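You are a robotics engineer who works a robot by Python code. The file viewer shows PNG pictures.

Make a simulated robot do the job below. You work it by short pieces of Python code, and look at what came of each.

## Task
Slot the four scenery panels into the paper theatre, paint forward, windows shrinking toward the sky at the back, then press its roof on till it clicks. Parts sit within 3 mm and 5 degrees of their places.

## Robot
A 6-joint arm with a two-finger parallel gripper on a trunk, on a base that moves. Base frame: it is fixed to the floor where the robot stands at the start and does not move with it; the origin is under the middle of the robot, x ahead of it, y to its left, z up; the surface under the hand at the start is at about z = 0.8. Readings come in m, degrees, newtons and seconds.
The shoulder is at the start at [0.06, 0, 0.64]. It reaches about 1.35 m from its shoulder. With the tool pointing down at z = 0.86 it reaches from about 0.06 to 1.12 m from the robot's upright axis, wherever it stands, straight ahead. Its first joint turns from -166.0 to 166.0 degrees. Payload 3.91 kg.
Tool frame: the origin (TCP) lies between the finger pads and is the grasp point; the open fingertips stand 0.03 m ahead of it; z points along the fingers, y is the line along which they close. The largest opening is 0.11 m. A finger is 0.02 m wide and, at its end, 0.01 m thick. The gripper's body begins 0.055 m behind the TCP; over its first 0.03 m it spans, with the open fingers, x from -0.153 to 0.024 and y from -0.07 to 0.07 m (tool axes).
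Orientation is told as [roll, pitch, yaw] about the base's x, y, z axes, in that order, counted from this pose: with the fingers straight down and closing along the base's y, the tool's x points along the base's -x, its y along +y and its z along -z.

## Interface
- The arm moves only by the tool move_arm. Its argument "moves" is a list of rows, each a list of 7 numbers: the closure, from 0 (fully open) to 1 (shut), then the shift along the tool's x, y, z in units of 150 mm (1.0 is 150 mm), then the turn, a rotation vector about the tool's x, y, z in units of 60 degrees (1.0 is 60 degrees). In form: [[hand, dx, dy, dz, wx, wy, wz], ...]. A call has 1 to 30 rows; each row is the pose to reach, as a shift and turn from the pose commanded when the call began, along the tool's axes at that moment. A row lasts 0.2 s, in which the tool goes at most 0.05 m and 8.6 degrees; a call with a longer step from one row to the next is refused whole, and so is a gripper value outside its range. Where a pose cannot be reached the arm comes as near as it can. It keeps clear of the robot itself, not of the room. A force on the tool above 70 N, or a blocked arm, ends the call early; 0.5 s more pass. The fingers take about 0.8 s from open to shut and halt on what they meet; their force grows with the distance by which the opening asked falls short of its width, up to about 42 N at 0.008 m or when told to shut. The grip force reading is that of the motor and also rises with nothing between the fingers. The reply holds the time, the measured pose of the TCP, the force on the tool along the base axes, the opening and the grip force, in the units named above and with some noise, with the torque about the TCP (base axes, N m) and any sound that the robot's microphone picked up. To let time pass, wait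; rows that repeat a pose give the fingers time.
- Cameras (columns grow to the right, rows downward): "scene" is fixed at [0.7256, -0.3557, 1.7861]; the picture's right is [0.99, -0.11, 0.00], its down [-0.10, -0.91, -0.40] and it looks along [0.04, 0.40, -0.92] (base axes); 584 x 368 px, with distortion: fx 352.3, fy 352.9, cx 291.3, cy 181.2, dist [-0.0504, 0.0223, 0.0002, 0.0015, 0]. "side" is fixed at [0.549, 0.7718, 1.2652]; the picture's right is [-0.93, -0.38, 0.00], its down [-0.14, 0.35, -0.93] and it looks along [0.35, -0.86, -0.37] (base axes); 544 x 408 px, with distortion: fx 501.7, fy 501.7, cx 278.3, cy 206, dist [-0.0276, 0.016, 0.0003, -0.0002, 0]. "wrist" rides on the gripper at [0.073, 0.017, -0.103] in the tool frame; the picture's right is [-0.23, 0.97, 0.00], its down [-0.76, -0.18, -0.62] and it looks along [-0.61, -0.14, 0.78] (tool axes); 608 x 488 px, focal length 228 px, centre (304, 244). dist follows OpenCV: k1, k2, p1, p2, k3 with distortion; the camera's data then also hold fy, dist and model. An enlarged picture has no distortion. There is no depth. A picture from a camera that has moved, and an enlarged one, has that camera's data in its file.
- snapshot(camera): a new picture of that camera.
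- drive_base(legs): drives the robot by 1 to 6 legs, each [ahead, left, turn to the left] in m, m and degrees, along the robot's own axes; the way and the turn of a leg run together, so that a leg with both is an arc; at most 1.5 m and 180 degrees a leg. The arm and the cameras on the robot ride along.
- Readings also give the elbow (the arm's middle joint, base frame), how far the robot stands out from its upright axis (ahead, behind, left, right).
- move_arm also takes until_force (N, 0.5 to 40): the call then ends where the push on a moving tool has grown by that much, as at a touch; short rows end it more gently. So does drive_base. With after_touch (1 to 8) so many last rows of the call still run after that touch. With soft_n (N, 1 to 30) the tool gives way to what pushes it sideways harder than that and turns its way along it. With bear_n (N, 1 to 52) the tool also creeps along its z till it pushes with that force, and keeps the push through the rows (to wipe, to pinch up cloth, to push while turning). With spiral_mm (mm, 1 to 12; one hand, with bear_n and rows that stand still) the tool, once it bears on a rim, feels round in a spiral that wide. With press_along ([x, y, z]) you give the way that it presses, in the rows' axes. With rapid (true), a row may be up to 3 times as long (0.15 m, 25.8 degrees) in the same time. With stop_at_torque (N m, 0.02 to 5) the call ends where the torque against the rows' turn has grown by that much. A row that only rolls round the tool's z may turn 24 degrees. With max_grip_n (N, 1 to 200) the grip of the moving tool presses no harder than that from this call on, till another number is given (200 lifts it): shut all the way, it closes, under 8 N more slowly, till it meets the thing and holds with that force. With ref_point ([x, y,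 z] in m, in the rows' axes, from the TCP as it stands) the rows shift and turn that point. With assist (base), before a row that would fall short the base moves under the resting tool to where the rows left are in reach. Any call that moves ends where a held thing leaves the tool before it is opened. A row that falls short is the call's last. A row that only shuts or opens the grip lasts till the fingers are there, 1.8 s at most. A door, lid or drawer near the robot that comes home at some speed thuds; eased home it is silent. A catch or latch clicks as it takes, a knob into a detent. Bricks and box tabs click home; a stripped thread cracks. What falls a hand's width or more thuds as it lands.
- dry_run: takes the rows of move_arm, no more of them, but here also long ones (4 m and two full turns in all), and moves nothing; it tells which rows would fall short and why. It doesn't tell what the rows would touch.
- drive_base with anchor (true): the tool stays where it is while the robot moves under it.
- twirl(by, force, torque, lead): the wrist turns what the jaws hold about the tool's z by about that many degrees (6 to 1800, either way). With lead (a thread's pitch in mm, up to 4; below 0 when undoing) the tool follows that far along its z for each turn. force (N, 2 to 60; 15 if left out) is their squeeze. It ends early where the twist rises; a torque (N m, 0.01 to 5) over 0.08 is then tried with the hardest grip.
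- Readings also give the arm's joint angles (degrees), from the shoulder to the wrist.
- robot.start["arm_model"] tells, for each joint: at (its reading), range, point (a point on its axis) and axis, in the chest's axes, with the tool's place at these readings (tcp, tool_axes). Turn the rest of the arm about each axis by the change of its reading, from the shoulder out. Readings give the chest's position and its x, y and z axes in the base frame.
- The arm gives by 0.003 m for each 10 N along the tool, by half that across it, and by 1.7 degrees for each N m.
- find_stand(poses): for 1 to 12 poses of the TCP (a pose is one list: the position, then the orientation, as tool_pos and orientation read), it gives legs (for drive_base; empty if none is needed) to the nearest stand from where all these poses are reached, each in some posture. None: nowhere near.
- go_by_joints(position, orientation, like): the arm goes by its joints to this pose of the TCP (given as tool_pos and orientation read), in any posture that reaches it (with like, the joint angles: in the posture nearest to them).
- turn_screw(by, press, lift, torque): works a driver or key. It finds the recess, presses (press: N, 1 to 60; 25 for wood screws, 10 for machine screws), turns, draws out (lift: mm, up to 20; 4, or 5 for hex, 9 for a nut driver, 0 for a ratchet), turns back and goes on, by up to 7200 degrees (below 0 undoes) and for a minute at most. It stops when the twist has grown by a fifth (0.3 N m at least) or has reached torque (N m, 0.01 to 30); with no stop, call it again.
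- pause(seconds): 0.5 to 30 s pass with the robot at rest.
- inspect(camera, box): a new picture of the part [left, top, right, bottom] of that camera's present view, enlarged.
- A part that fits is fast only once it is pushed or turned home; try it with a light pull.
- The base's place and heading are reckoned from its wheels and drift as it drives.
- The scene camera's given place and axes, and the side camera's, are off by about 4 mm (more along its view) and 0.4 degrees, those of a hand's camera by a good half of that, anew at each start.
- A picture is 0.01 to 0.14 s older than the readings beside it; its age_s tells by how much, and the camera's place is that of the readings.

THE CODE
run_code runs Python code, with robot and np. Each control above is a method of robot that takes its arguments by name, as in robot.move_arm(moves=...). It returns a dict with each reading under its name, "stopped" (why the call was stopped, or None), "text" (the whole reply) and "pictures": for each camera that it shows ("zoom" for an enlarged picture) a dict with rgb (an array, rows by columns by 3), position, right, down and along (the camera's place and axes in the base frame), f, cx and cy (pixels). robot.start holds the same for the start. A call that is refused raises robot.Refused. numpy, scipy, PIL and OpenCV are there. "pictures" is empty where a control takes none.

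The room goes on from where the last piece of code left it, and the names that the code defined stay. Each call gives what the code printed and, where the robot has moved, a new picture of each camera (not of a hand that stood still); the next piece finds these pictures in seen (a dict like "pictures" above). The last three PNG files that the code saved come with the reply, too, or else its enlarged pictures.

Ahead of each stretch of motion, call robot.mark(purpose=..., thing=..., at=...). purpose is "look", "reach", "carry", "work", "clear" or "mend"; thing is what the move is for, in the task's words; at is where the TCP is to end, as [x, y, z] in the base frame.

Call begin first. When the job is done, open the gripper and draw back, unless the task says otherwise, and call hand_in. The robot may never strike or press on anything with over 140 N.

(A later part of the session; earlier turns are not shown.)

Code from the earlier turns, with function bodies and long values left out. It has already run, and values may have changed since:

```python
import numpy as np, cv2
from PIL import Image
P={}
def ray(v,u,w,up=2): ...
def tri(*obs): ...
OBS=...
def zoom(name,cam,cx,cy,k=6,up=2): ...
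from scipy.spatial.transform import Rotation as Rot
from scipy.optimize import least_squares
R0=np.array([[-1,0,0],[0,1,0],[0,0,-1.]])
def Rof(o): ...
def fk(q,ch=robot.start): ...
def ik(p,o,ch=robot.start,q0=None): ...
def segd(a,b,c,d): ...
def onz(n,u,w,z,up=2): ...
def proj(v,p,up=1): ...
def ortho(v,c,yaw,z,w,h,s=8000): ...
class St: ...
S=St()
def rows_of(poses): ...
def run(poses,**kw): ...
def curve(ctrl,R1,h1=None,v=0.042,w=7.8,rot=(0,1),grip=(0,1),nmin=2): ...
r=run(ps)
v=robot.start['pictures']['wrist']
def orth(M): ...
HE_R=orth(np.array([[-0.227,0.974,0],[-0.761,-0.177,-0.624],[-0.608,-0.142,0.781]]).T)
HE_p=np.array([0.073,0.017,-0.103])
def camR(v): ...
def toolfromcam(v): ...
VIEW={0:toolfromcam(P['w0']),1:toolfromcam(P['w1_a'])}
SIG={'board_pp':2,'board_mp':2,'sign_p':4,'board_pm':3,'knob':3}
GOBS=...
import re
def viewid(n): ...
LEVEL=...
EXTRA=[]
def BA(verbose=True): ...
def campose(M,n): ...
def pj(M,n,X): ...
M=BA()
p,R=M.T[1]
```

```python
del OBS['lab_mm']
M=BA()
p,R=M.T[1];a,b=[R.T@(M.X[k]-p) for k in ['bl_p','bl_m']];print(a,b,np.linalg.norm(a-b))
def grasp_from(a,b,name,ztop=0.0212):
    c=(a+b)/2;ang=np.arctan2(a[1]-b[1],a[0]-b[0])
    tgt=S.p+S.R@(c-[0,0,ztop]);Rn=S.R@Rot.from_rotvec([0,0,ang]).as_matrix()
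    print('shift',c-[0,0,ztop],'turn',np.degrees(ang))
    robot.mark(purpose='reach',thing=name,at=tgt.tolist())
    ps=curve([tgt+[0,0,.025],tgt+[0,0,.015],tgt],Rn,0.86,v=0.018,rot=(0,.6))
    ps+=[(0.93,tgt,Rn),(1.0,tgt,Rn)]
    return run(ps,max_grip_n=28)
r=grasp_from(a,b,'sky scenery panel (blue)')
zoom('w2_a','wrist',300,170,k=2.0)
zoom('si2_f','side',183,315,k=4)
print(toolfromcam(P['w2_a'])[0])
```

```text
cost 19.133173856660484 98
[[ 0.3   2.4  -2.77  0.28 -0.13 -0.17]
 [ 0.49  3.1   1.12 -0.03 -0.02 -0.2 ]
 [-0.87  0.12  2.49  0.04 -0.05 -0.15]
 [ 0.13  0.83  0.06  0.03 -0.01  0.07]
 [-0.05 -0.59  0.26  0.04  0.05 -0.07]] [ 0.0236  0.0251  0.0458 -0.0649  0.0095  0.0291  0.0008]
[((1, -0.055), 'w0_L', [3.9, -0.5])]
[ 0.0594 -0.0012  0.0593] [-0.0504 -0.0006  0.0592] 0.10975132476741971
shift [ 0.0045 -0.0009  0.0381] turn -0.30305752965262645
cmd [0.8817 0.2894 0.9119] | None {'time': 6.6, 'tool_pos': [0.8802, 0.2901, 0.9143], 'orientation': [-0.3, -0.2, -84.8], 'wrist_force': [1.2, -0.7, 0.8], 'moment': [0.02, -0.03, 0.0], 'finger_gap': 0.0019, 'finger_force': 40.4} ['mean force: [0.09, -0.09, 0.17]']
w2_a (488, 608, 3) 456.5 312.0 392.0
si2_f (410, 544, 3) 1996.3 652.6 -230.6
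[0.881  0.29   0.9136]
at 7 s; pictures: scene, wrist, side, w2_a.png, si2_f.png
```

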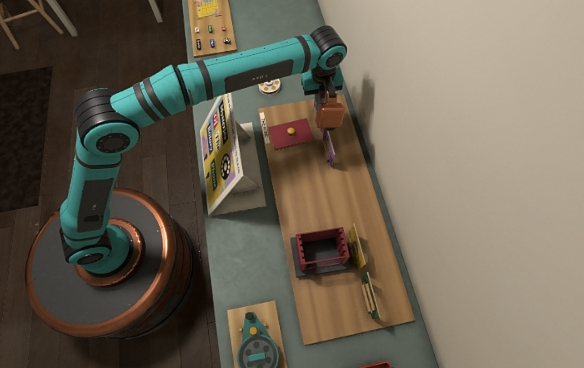

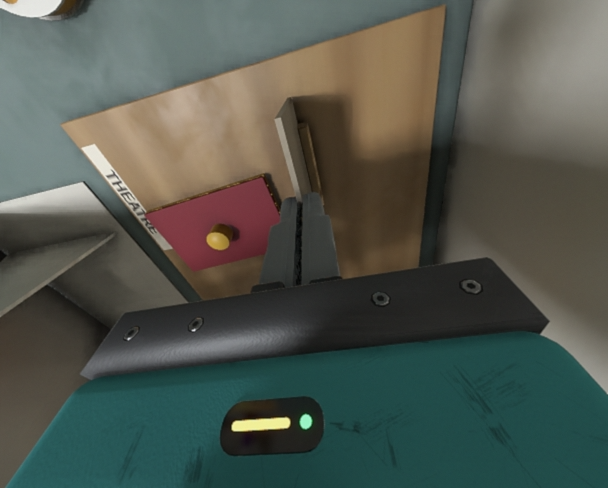

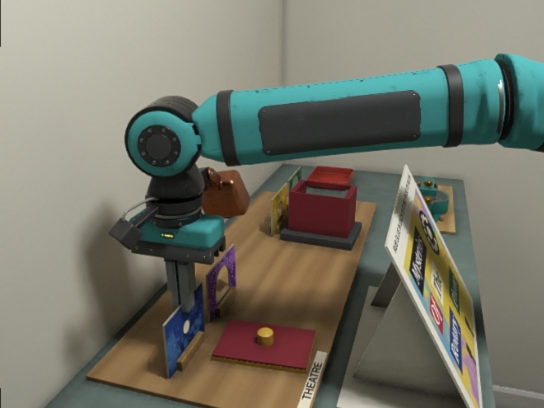

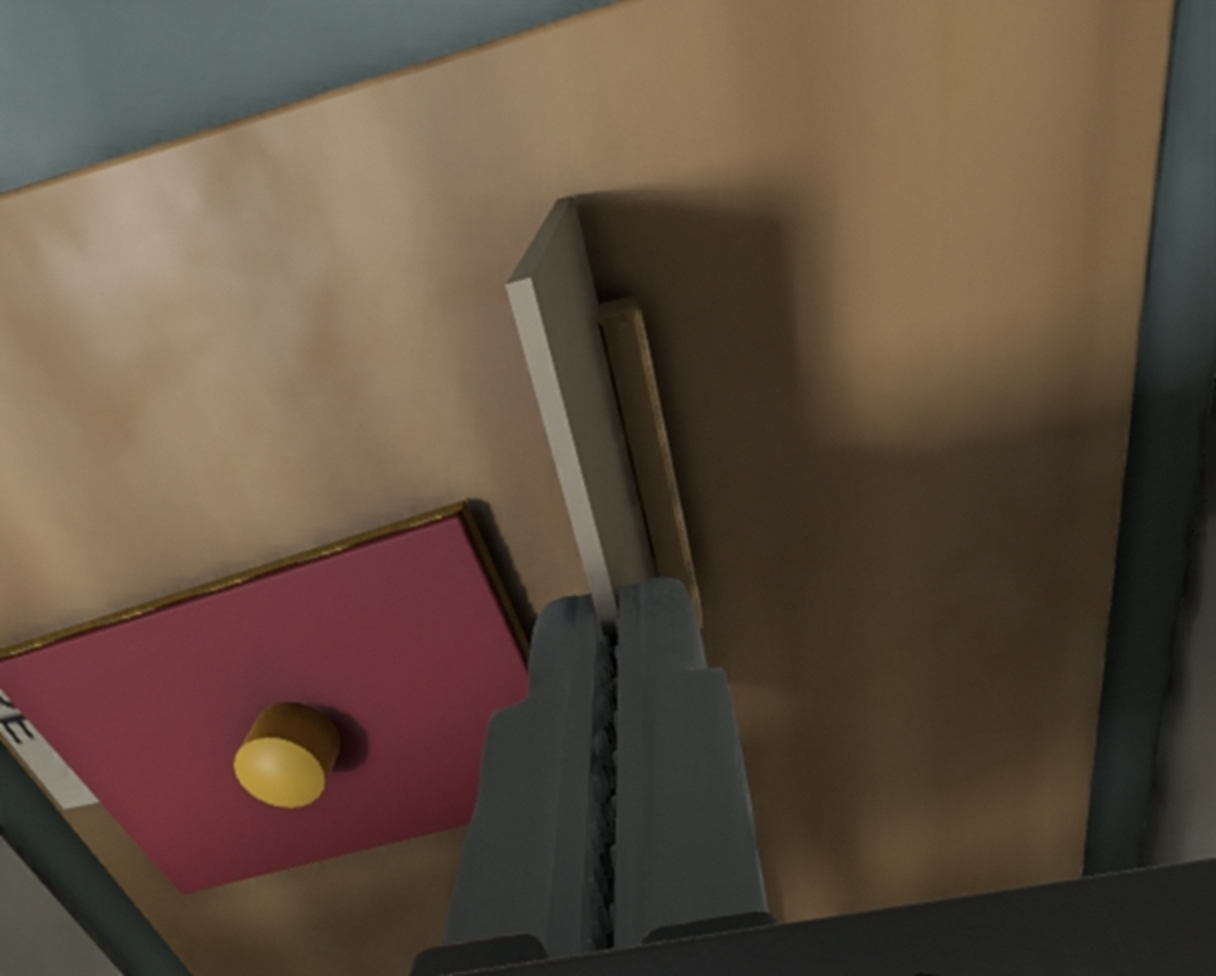

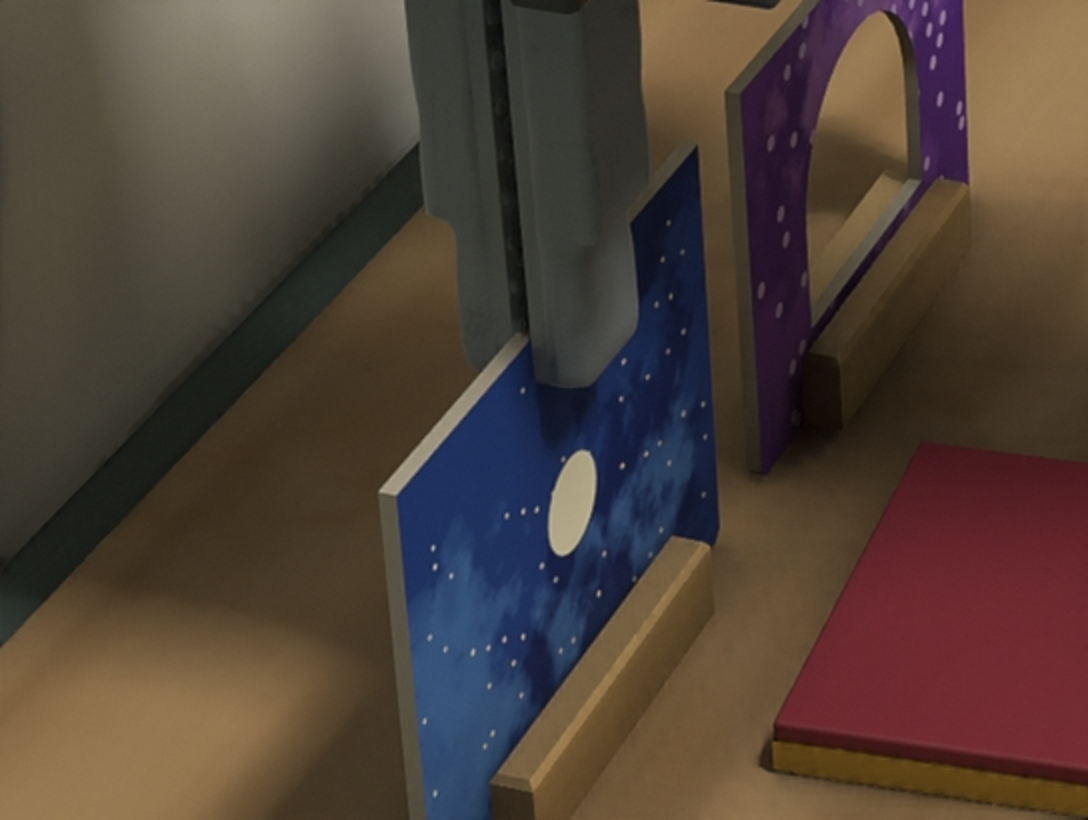

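```python
def blend(pts,rad):
    pts=[np.array(p,float) for p in pts];out=[pts[0]];t=np.linspace(0,1,60)[:,None]
    for i in range(1,len(pts)-1):
        a,b,c=pts[i-1:i+2];r1,r2=rad[i-1]
        p=b+(a-b)/np.linalg.norm(a-b)*r1;q=b+(c-b)/np.linalg.norm(c-b)*r2
        out+=list((1-t)**2*p+2*t*(1-t)*b+t*t*q)
    out.append(pts[-1]);B=np.array(out);L=np.r_[0,np.cumsum(np.linalg.norm(np.diff(B,axis=0),axis=1))]
    s=np.linspace(0,L[-1],800);return np.stack([np.interp(s,L,B[:,j]) for j in range(3)],1),s
def route(pts,rad,R1,h1=None,v=0.046,w=8.0,rot=(0.,0.),grip=(0.,0.),slow=(0,0.012)):
    # rot, grip: metres at the start and the end of the way that stay free of turning / of finger motion
    B,L=blend([S.p]+list(pts),rad);rv=Rot.from_matrix(R1@S.R.T).as_rotvec();h1=S.h if h1 is None else h1
    def ramp(a):
        x=np.clip((L-a[0])/(L[-1]-a[1]-a[0]),0,1);return .6*x+.4*x*x*(3-2*x)
    fr,fg=ramp(rot),ramp(grip);vv=np.where(L[1:]<slow[0],slow[1],v)
    cost=np.r_[0,np.cumsum(np.maximum(np.diff(L)/vv,np.diff(fr)*np.degrees(np.linalg.norm(rv))/w))]
    N=2
    while True:
        k=np.arange(N);wt=np.minimum(1,np.minimum(k+1,N-k)/3.)
        if wt.sum()>=cost[-1]:break
        N+=1
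    u=np.interp(np.cumsum(wt)/wt.sum()*cost[-1],cost,L)
    return [(S.h+(h1-S.h)*np.interp(x,L,fg),np.array([np.interp(x,L,B[:,j]) for j in range(3)]),Rot.from_rotvec(rv*np.interp(x,L,fr)).as_matrix()@S.R) for x in u]
def theatre(M):
    C=np.array([M.X[k] for k in ['th_mp','th_pp','th_pm','th_mm']]);e=C[1]-C[0]+C[2]-C[3];a=np.arctan2(e[1],e[0])
    return C.mean(0),np.degrees(a),Rot.from_rotvec([0,0,a]).as_matrix()
tc,ty,tR=theatre(M);print(tc,ty)
OFF=np.array([-0.0007,0.0002,0.0017])
tgt=tc+tR@[0,0.024,0.1055+0.012]-OFF
ps=route([[S.p[0],S.p[1],1.065],[tgt[0],tgt[1],1.065],tgt],[(0.06,0.08),(0.12,0.03)],Rof([0,0,ty]),rot=(0.11,0.03),slow=(0.025,0.025))
for h,p,R in ps: print(p,round(Rot.from_matrix(R@R0.T).as_euler('xyz',degrees=True)[2]))
print(robot.dry_run(moves=rows_of(ps))['text'])
robot.mark(purpose='carry',thing='sky scenery panel (blue)',at=tgt.tolist())
r=run(ps)
zoom('w3_a','wrist',290,150,k=2.6)
zoom('si3_a','side',322,165,k=5)
zoom('sc3_a','scene',328,240,k=5)
print(toolfromcam(P['w3_a'])[0])
```

```text
[ 0.8247 -0.1556  0.912 ] 3.043207341051341
[0.8817 0.2894 0.9201] -84
[0.8817 0.2894 0.9365] -84
[0.8817 0.2894 0.9815] -84
[0.8813 0.2863 1.0265] -84
[0.8771 0.2559 1.0577] -77
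[0.8716 0.2155 1.0649] -69
[0.8666 0.1791 1.065 ] -61
[0.862  0.1454 1.065 ] -53
[0.8576 0.1129 1.065 ] -46
[0.8532 0.0809 1.065 ] -38
[0.8488 0.0487 1.065 ] -30
[0.8443 0.0153 1.065 ] -22
[ 0.8394 -0.0203  1.065 ] -14
[ 0.834  -0.0601  1.0635] -6
[ 0.8279 -0.1042  1.0569] 1
[ 0.8244 -0.1297  1.0425] 3
[ 0.8241 -0.1318  1.0278] 3
every row is in reach
cmd [ 0.8241 -0.1318  1.0278] | None {'time': 11.0, 'tool_pos': [0.8217, -0.1315, 1.0302], 'orientation': [-0.1, 0.0, 2.9], 'wrist_force': [0.9, -0.3, -0.5], 'moment': [0.01, 0.0, -0.03], 'finger_gap': 0.002, 'finger_force': 26.0} []
w3_a (488, 608, 3) 592.5 340.3 488.0
si3_a (410, 544, 3) 2498.8 51.3 409.3
sc3_a (372, 584, 3) 1749.2 106.2 -106.8
[ 0.8211 -0.1317  1.0282]
at 11 s; pictures: scene, wrist, side, w3_a.png, si3_a.png, sc3_a.png
```

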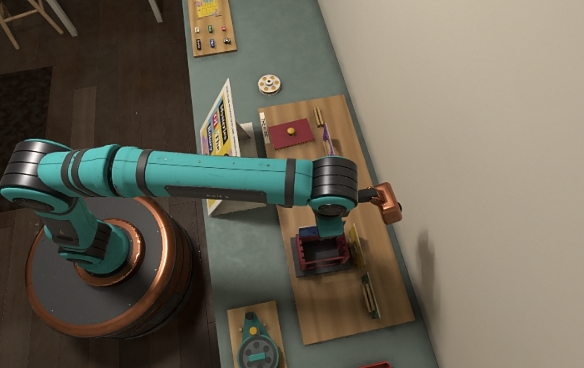

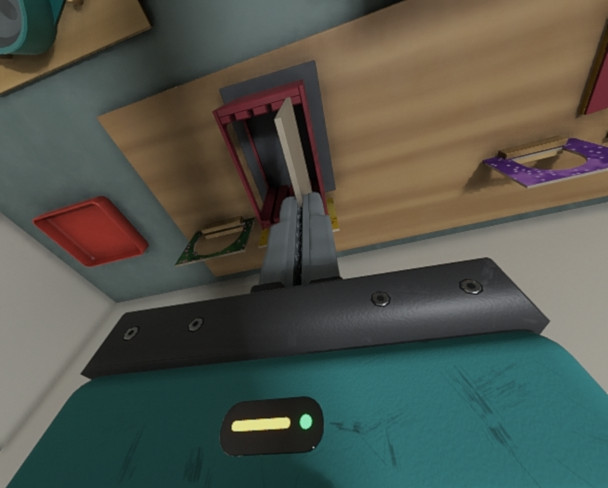

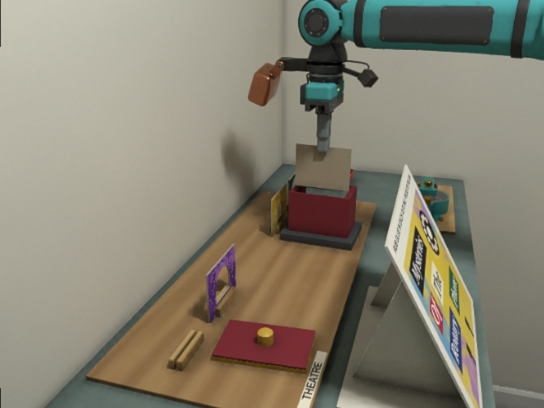

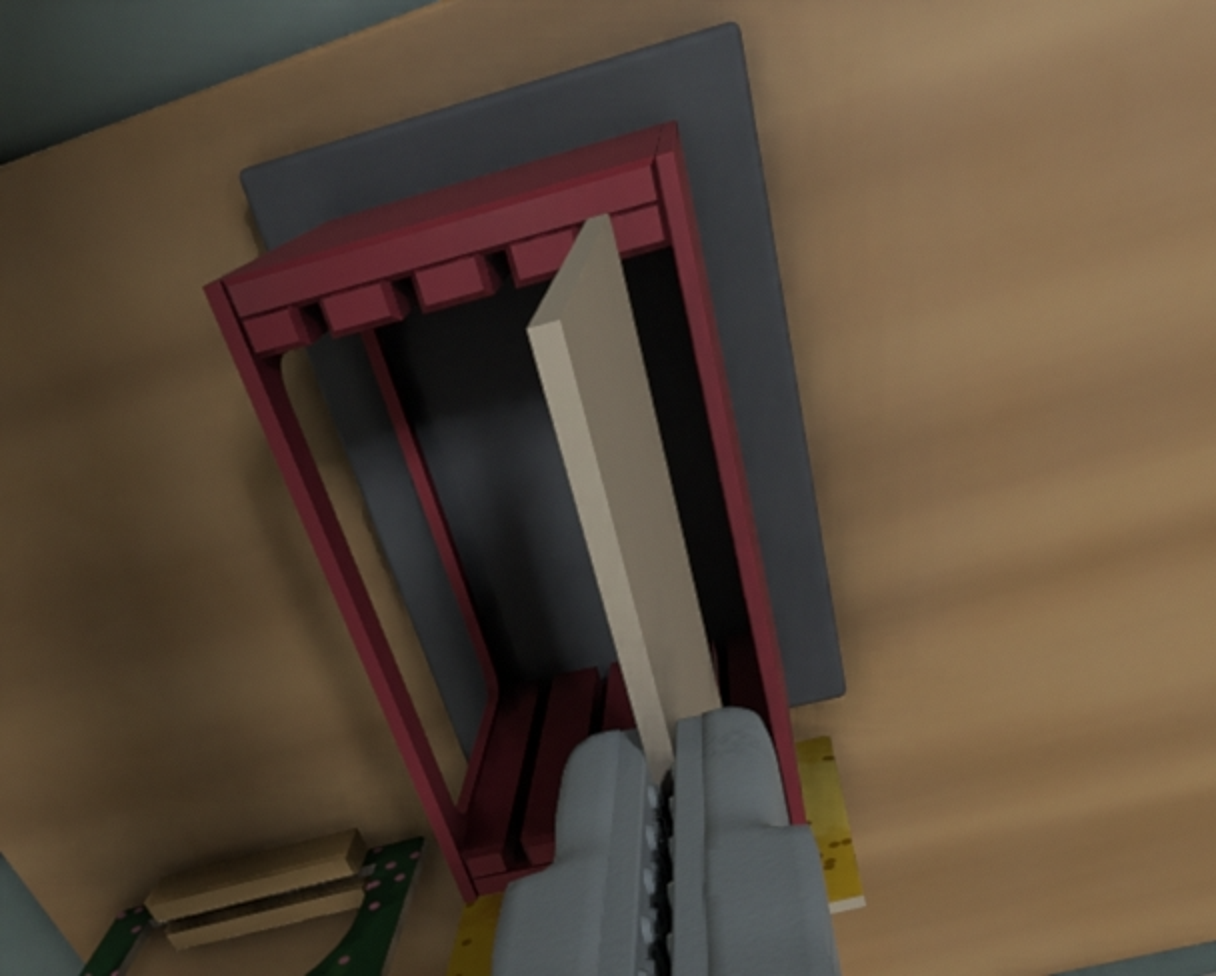

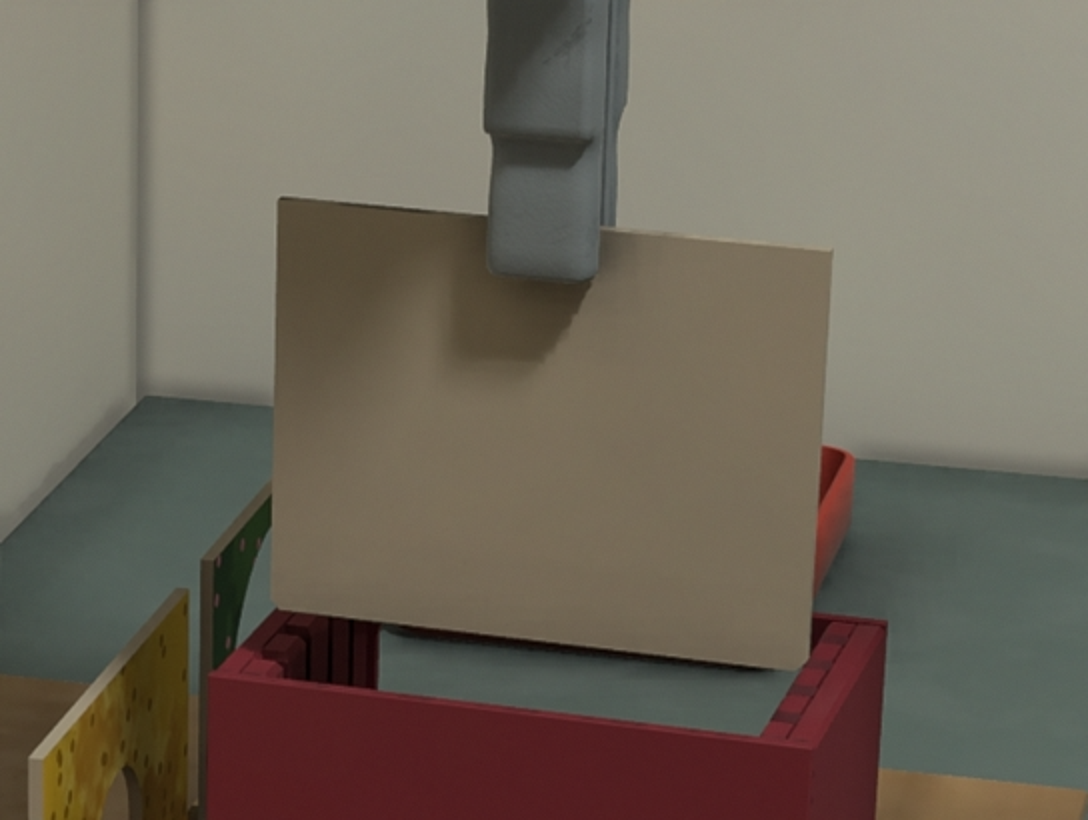

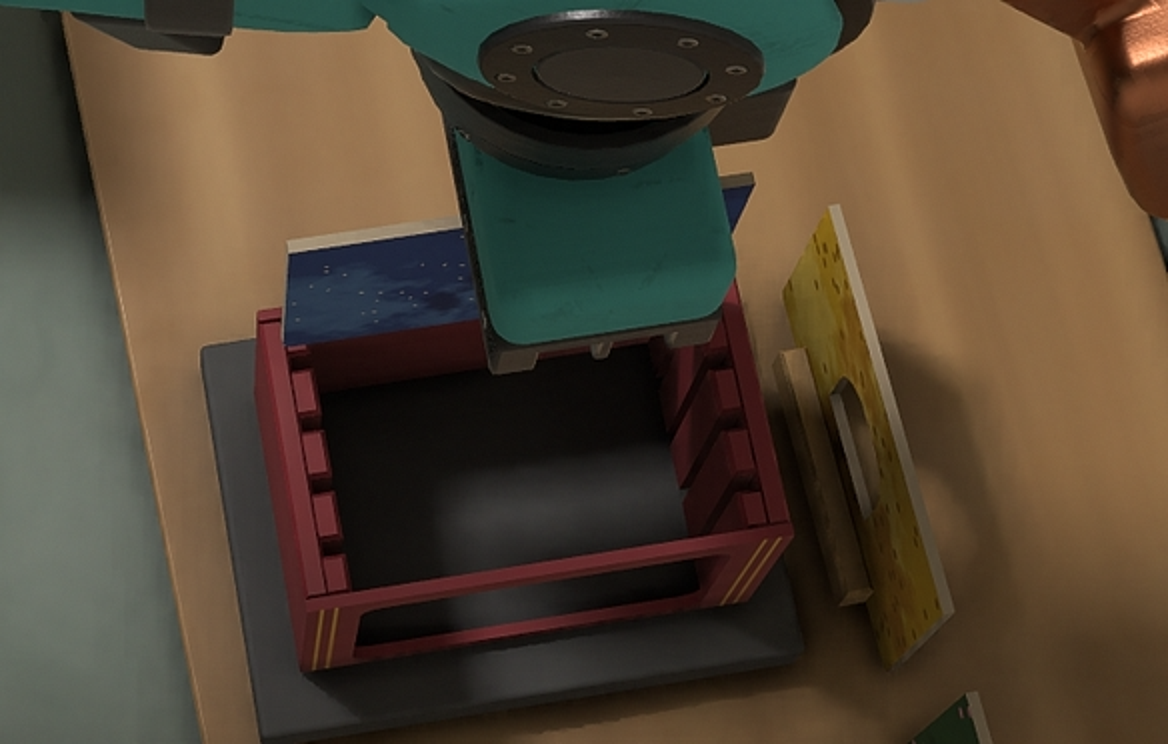

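```python
VIEW[3]=toolfromcam(P['w3_a'])
OBS['th_mm'].append(('w3_a',204,288));OBS['th_mp'].append(('w3_a',677,151));OBS['th_pm'].append(('w3_a',467,905));OBS['ye_p'].append(('w3_a',864,902))
OBS['thb_mp']=[('w3_a',677,121),('si_th',871,717)]
OBS['h_mp']=[('w3_a',560,320),('si3_a',831,253),('sc3_a',286,241)]
OBS['h_mm']=[('w3_a',527,327),('sc3_a',288,254)]
OBS['h_pp']=[('si3_a',278,199),('sc3_a',752,172)]
OBS['hb_mp']=[('w3_a',608,214),('si3_a',807,657)]
M=BA();tc,ty,tR=theatre(M);print(tc,ty,M.T[3][0])
for k in ['th_mp','th_pp','th_pm','th_mm','thb_mp','thb_mm','h_mp','h_mm','h_pp','hb_mp']:print(k,(tR.T@(M.X[k]-tc)*1000).round(2))
def show(n,pts,out,gain=1.5,lines=[]):
    im=cv2.resize(P[n]['rgb'],None,fx=2,fy=2,interpolation=cv2.INTER_CUBIC);im=np.clip(im*gain,0,255).astype(np.uint8)
    for X in pts:
        u=pj(M,n,X)-.5;cv2.circle(im,tuple((u*16).astype(int).tolist()),40,(0,255,0),1,cv2.LINE_AA,4)
    for a,b in lines:
        u,w=pj(M,n,a)-.5,pj(M,n,b)-.5;cv2.line(im,tuple((u*16).astype(int).tolist()),tuple((w*16).astype(int).tolist()),(0,255,255),1,cv2.LINE_AA,4)
    Image.fromarray(im).save(out)
zoom('w3_b','wrist',265,105,k=6)
show('w3_b',[tc+tR@[-.056,y,0] for y in (-.024,-.008,.008,.024)]+[M.X['th_mp'],M.X['th_mm']],'w3_b.png')
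```

```text
cost 22.381707144336534 113
[[ 1.24  3.59 -5.31  0.3  -0.17 -0.17]
 [ 0.9   2.88  0.01 -0.03 -0.04 -0.19]
 [-0.78  0.18  2.3   0.05 -0.06 -0.15]
 [ 0.07  0.67  0.05  0.02 -0.02  0.06]
 [ 0.24 -0.82  0.33  0.04  0.04 -0.06]
 [-0.28  0.45 -0.1  -0.04  0.02 -0.  ]] [ 0.0236  0.0252  0.0459 -0.065   0.0095  0.0291  0.0008]
[((1, -0.055), 'w0_L', [4.4, -0.5])]
[ 0.8251 -0.1569  0.9119] 2.994640426429231 [ 0.8208 -0.1313  1.0281]
th_mp [-61.8   38.9    0.09]
th_pp [61.66 38.59 -0.2 ]
th_pm [ 61.84 -38.59   0.03]
th_mm [-61.7  -38.9    0.08]
thb_mp [-61.9   38.59 -85.19]
thb_mm [-61.73 -39.23 -85.78]
h_mp [-57.82  27.67  96.31]
h_mm [-58.04  24.65  97.  ]
h_pp [52.06 27.53 96.81]
hb_mp [-57.78  27.87  14.66]
w3_b (488, 608, 3) 1374.1 541.8 1083.8
at 11 s; pictures: w3_b.png
```

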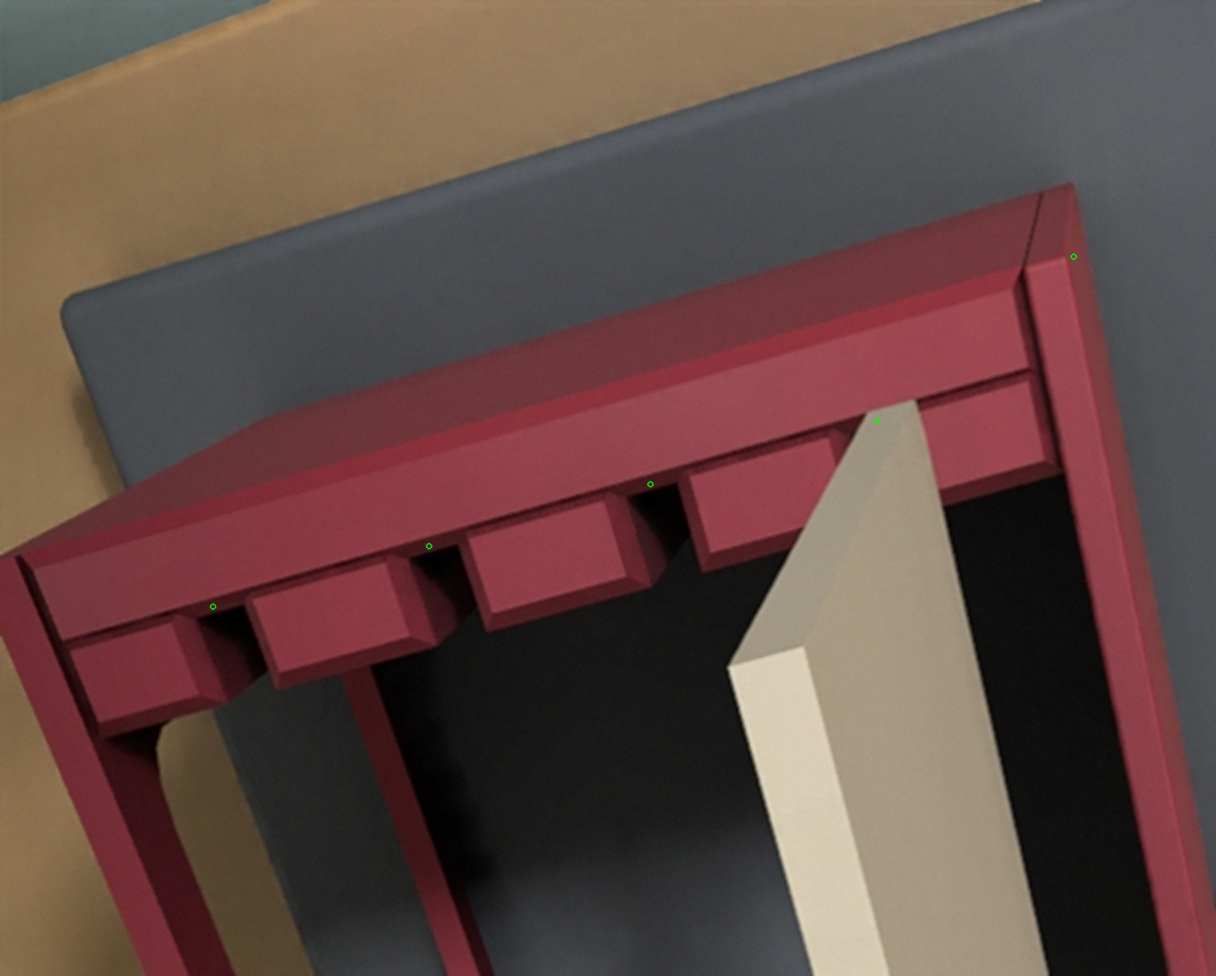

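```python
tgt=S.p+tR@[0.00285,-0.0023,-0.009]
robot.mark(purpose='carry',thing='sky scenery panel (blue)',at=tgt.tolist())
r=run([(1,(S.p+tgt)/2,S.R),(1,tgt,S.R)])
zoom('w4_b','wrist',262,110,k=5.5)
zoom('si4_a','side',322,175,k=6)
print(toolfromcam(P['w4_b'])[0],tR.T@(toolfromcam(P['w4_b'])[0]-VIEW[3][0]))
show('w4_b',[tc+tR@[-.056,y,0] for y in (-.024,-.008,.008,.024)]+[M.X['th_mp'],M.X['th_mm']],'w4_b.png')
```

```text
cmd [ 0.8271 -0.134   1.0188] | None {'time': 12.0, 'tool_pos': [0.8245, -0.1331, 1.0217], 'orientation': [0.0, 0.0, 2.9], 'wrist_force': [0.2, 1.2, 0.2], 'moment': [-0.01, 0.0, 0.0], 'finger_gap': 0.002, 'finger_force': 25.9} []
w4_b (488, 608, 3) 1250.3 536.8 975.2
si4_a (410, 544, 3) 2994.5 13.7 390.2
[ 0.8252 -0.1326  1.0199] [ 0.0041 -0.0011 -0.0083]
at 12 s; pictures: scene, wrist, side, si4_a.png, w4_b.png
```

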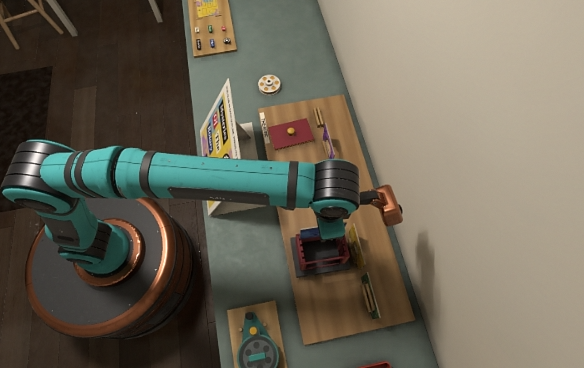

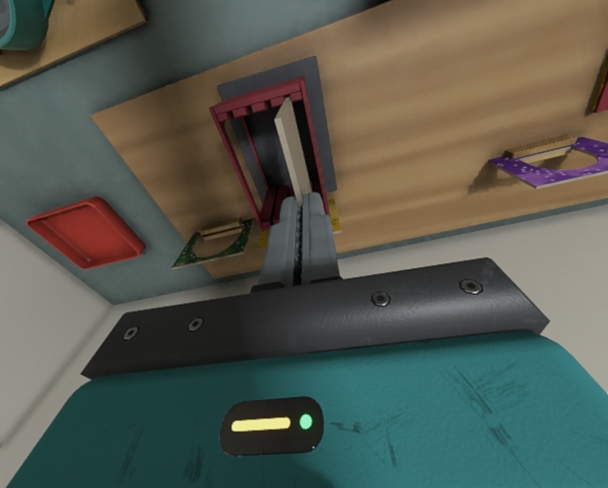

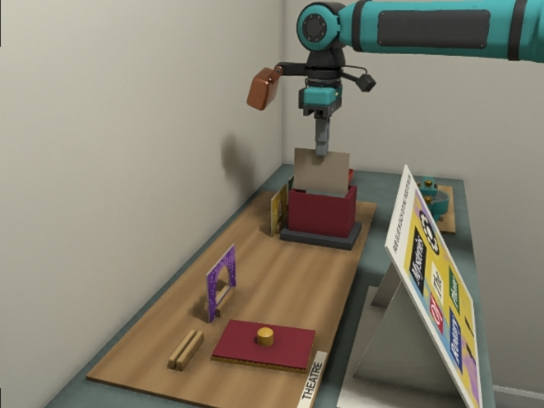

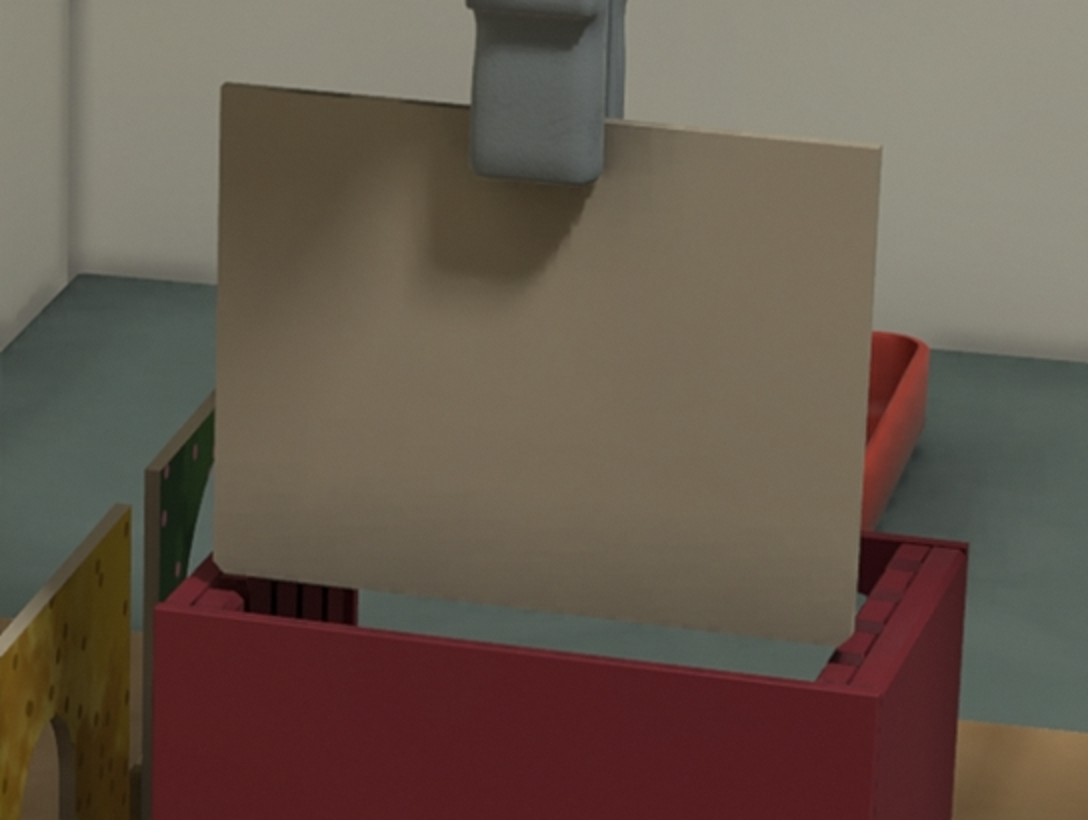

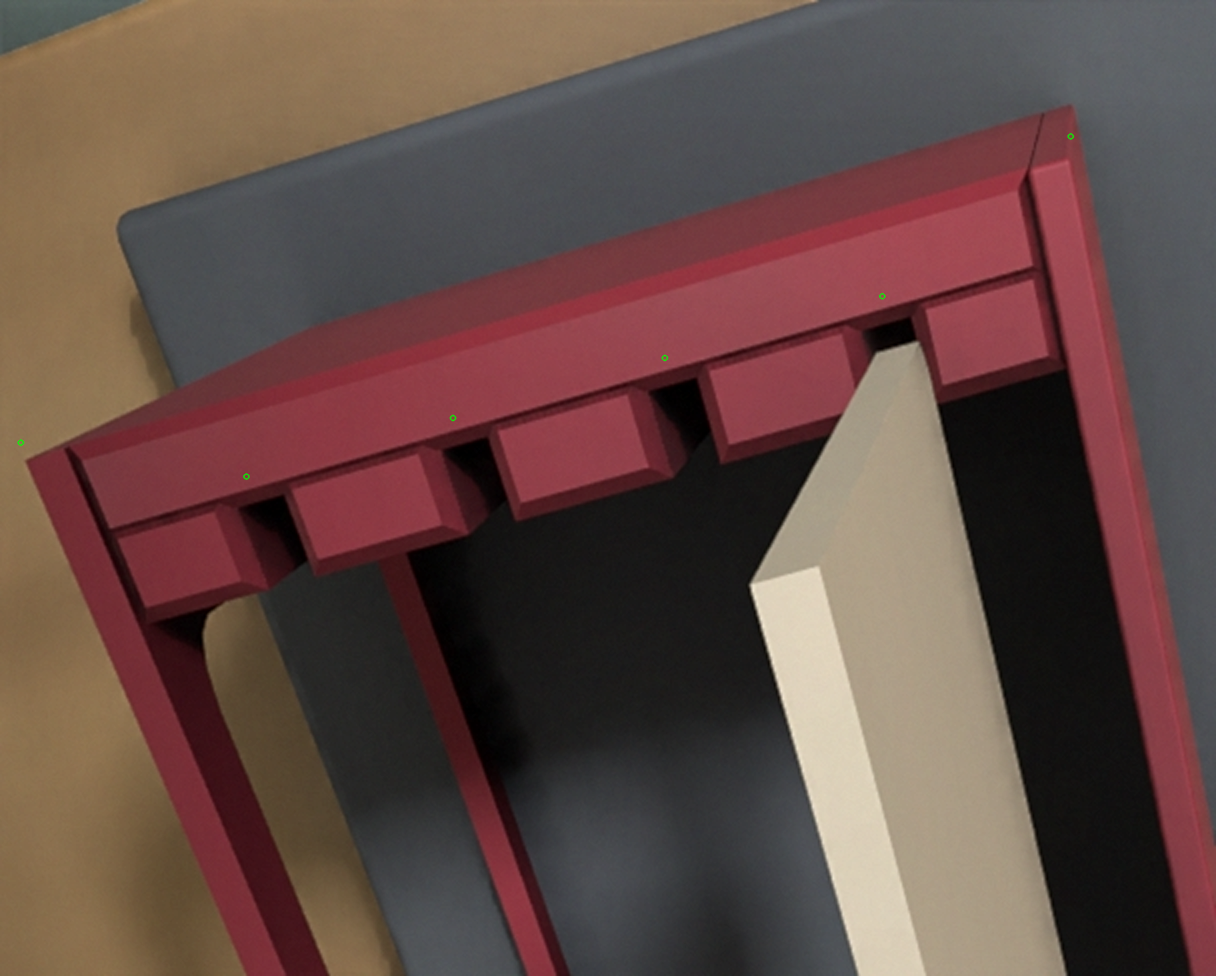

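```python
def bray(M,n,u,w):
    p,R=campose(M,n);v=P[n];return p,R@[(u/2-v['cx'])/v['f'],(w/2-v['cy'])/v['f'],1]
def bz(M,n,u,w,z):
    p,d=bray(M,n,u,w);return p+d*(z-p[2])/d[2]
ref=[(70,650),(173,621),(200,694),(100,723),(251,598),(386,560),(409,635),(278,674),(467,537),(606,498),(625,577),(490,615),(686,476),(826,436),(708,555),(1029,380),(1045,460)]
RP=np.array([tR.T@(bz(M,'w3_b',*u,tc[2])-tc) for u in ref]);print((RP*1000).round(1))
new=[(119,539),(217,511),(241,580),(146,609),(290,490),(418,453),(439,525),(315,561),(495,431),(626,395),(645,468),(516,504),(705,373),(839,335),(724,446),(1033,280),(1048,356)]
def fitview(n,X,U):
    v=P[n];p0,Rt=toolfromcam(v)
    def f(x):
        R=Rot.from_rotvec(np.radians(x[3:])).as_matrix()@S.R;p=p0+x[:3]/1000
        d=(X-(p+R@M.he[0]))@(R@M.he[1]);e=2*(d[:,:2]/d[:,2:]*v['f']+[v['cx'],v['cy']])-U
        return np.r_[e.ravel()/1.2,x[:3]/1.2,x[3:]/.1]
    s=least_squares(f,np.zeros(6));print('fit',s.x.round(2),s.cost)
    M.T[viewid(n)]=(p0+s.x[:3]/1000,Rot.from_rotvec(np.radians(s.x[3:])).as_matrix()@S.R)
fitview('w4_b',tc+RP@tR.T,np.array(new))
p3,R3=M.T[3];p4,R4=M.T[4]
print(Rot.from_matrix(R3@R0.T).as_euler('xyz',degrees=True))
for k in ['h_mp','h_mm','h_pp','hb_mp']:
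    q=R3.T@(M.X[k]-p3);X=p4+R4@q;print(k,q,(tR.T@(X-tc)*1000).round(2),pj(M,'w4_b',X),pj(M,'si4_a',X))
```

```text
[[-55.8 -34.9   0. ]
 [-55.8 -27.1   0. ]
 [-51.2 -27.2   0. ]
 [-51.1 -34.9   0. ]
 [-55.9 -21.2   0. ]
 [-55.9 -11.2   0. ]
 [-51.3 -11.4   0. ]
 [-51.1 -21.3   0. ]
 [-55.9  -5.3   0. ]
 [-55.9   4.8   0. ]
 [-51.2   4.5   0. ]
 [-51.1  -5.4   0. ]
 [-55.9  10.5   0. ]
 [-56.   20.4   0. ]
 [-51.1  10.5   0. ]
 [-55.9  34.4   0. ]
 [-51.3  34.4   0. ]]
fit [-1.51  0.24 -0.13 -0.01  0.02 -0.16] 16.09077583939433
[0.0752 0.1726 2.811 ]
h_mp [0.0548 0.0017 0.02  ] [-54.95  26.31  87.81] [820.1685 565.5889] [881.2639 149.9929]
h_mm [ 0.0551 -0.0013  0.0193] [-55.17  23.29  88.51] [749.5374 581.0082] [886.7407 140.9863]
h_pp [-0.055   0.0019  0.0192] [54.93 26.3  88.61] [1277.592  2309.4668] [222.9222  83.1884]
hb_mp [0.0546 0.0018 0.1017] [-54.69  26.39   6.17] [920.3035 342.2261] [851.7645 630.2053]
at 12 s; pictures: none, as the robot has not moved
```

```python
b=S.p+tR@[0,-0.0012,0];tgt=b+[0,0,-0.0765]
robot.mark(purpose='carry',thing='sky scenery panel (blue)',at=tgt.tolist())
r=run([(1,b+[0,0,-d],S.R) for d in (0.0008,0.003,0.007,0.03,0.055,0.0765)],until_force=5)
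zoom('w5_b','wrist',255,170,k=2)
zoom('si5_a','side',322,195,k=6)
print(toolfromcam(P['w5_b'])[0])
```

```text
cmd [ 0.8263 -0.1337  1.0151] | stopped in row 4: the force on the tool changed by as much as was asked; the commanded pose now lies on the row's line, as far along as the tool got {'time': 13.5, 'tool_pos': [0.8263, -0.1337, 1.0151], 'orientation': [0.1, 0.3, 2.8], 'wrist_force': [-0.9, 0.2, -1.1], 'moment': [0.0, 0.13, 0.0], 'finger_gap': 0.002, 'finger_force': 25.6} []
w5_b (488, 608, 3) 456.5 402.0 392.0
si5_a (410, 544, 3) 2994.5 13.7 270.5
[ 0.8249 -0.1345  1.0134]
at 14 s; pictures: scene, wrist, side, w5_b.png, si5_a.png
```

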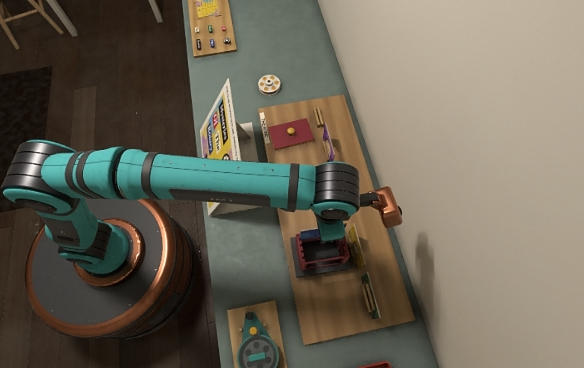

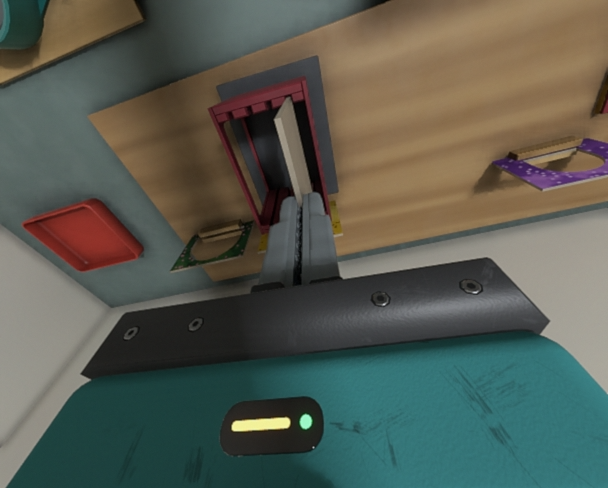

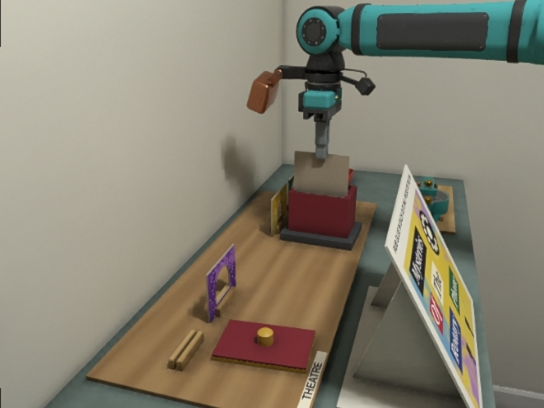

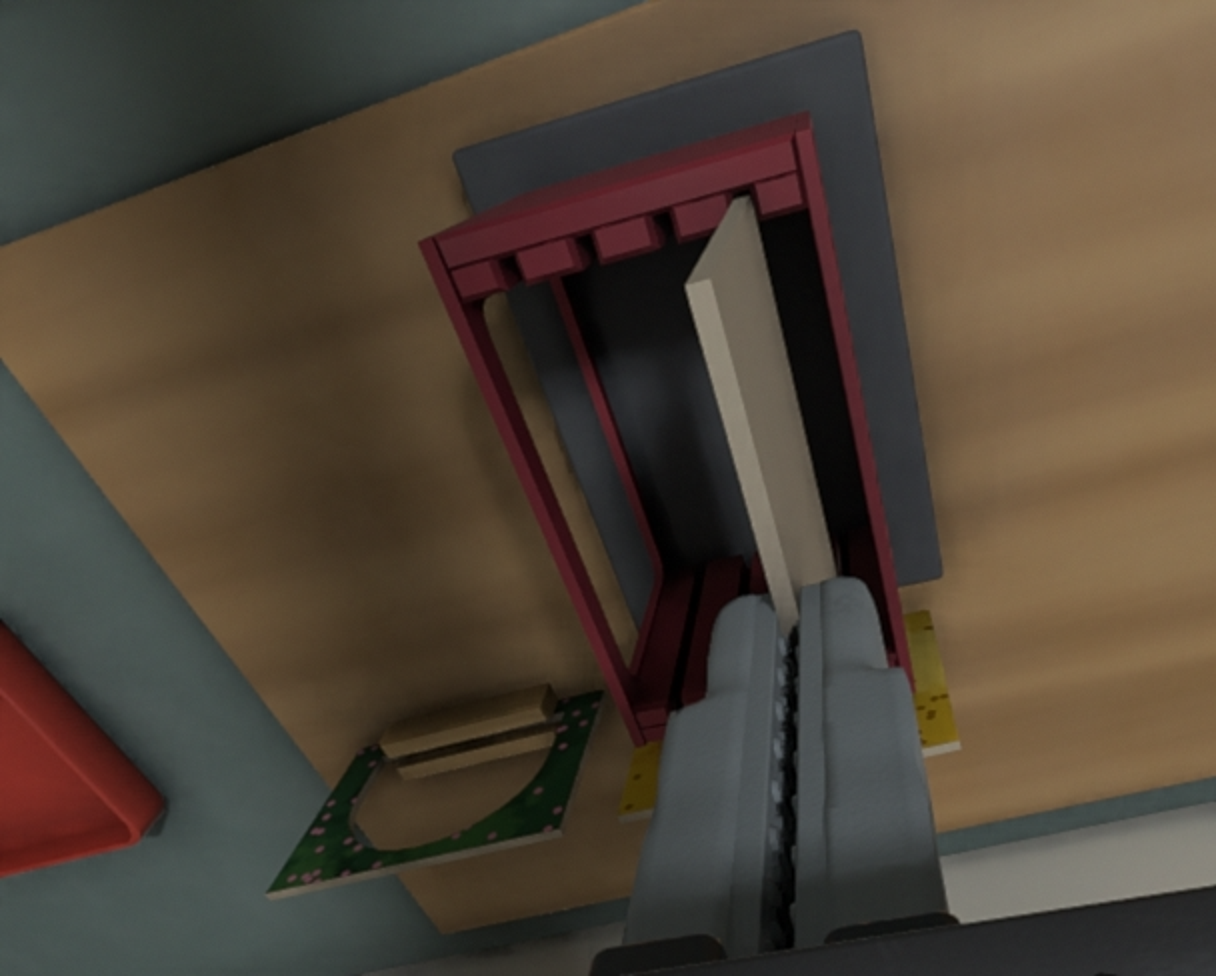

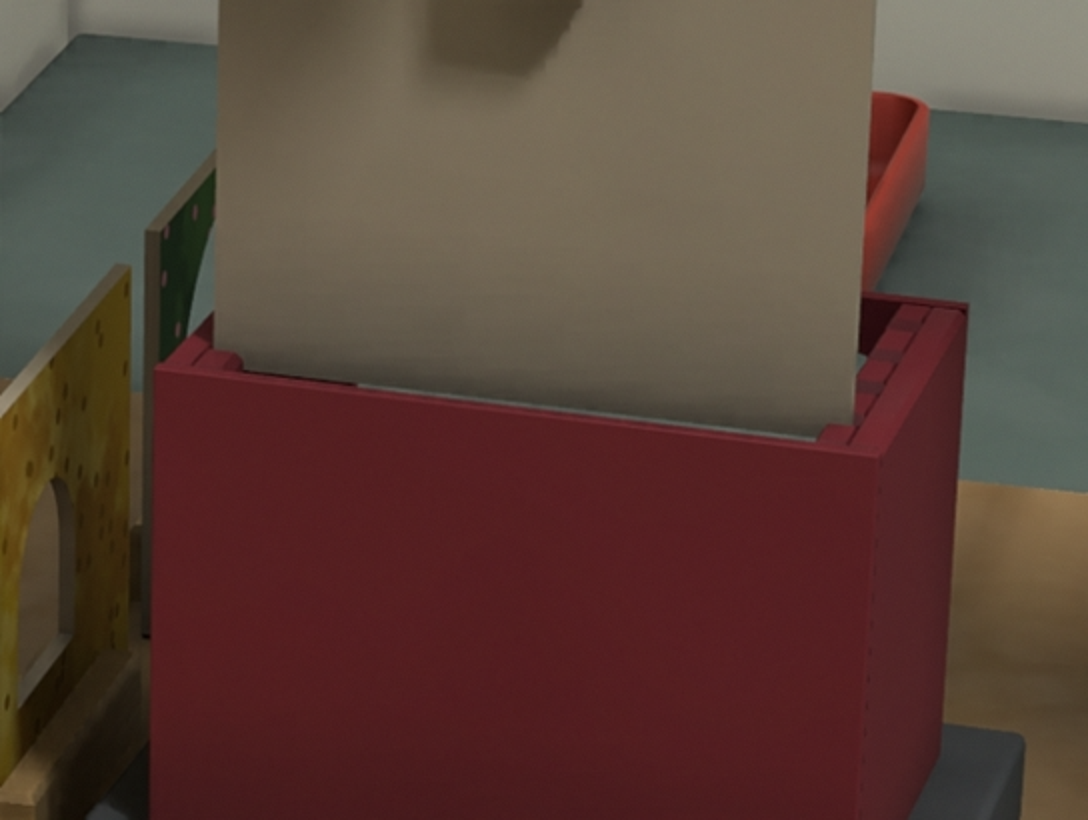

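```python
print(r['text'])
zoom('w5_b','wrist',262,110,k=5.5);show('w5_b',[],'w5_b.png',1.6)
zoom('si5_a','side',322,175,k=6);show('si5_a',[],'si5_a.png',1.6)
zoom('sc5_a','scene',325,240,k=6);show('sc5_a',[],'sc5_a.png',1.8)
```

```text
time: 13.5
tool_pos: [0.8263, -0.1337, 1.0151]
orientation: [0.1, 0.3, 2.8]
wrist_force: [-0.9, 0.2, -1.1]
moment: [0.0, 0.13, 0.0]
finger_gap: 0.002
finger_force: 25.6
joint angles: [10.0, 17.8, 0.0, 73.5, 0.1, 88.7, -12.9]
elbow: [0.2803, -0.039, 1.1903]
joints allow a turn about the tool's z of: [180.0, -160.0]
robot x, y, heading: [0.0007, -0.0035, -0.0]
stands out: [0.983, 0.305, 0.305, 0.305]
chest position: [0.0625, -0.0007, 0.6398]
chest axes: [[1.0, 0.0, -0.0044], [0.0, 1.0, 0.0006], [0.0044, -0.0006, 1.0]]
stopped in row 4: the force on the tool changed by as much as was asked; the commanded pose now lies on the row's line, as far along as the tool got
w5_b (488, 608, 3) 1250.3 536.8 975.2
si5_a (410, 544, 3) 2994.5 13.7 390.2
sc5_a (372, 584, 3) 2112.6 92.2 -170.2
at 14 s; pictures: w5_b.png, si5_a.png, sc5_a.png
```

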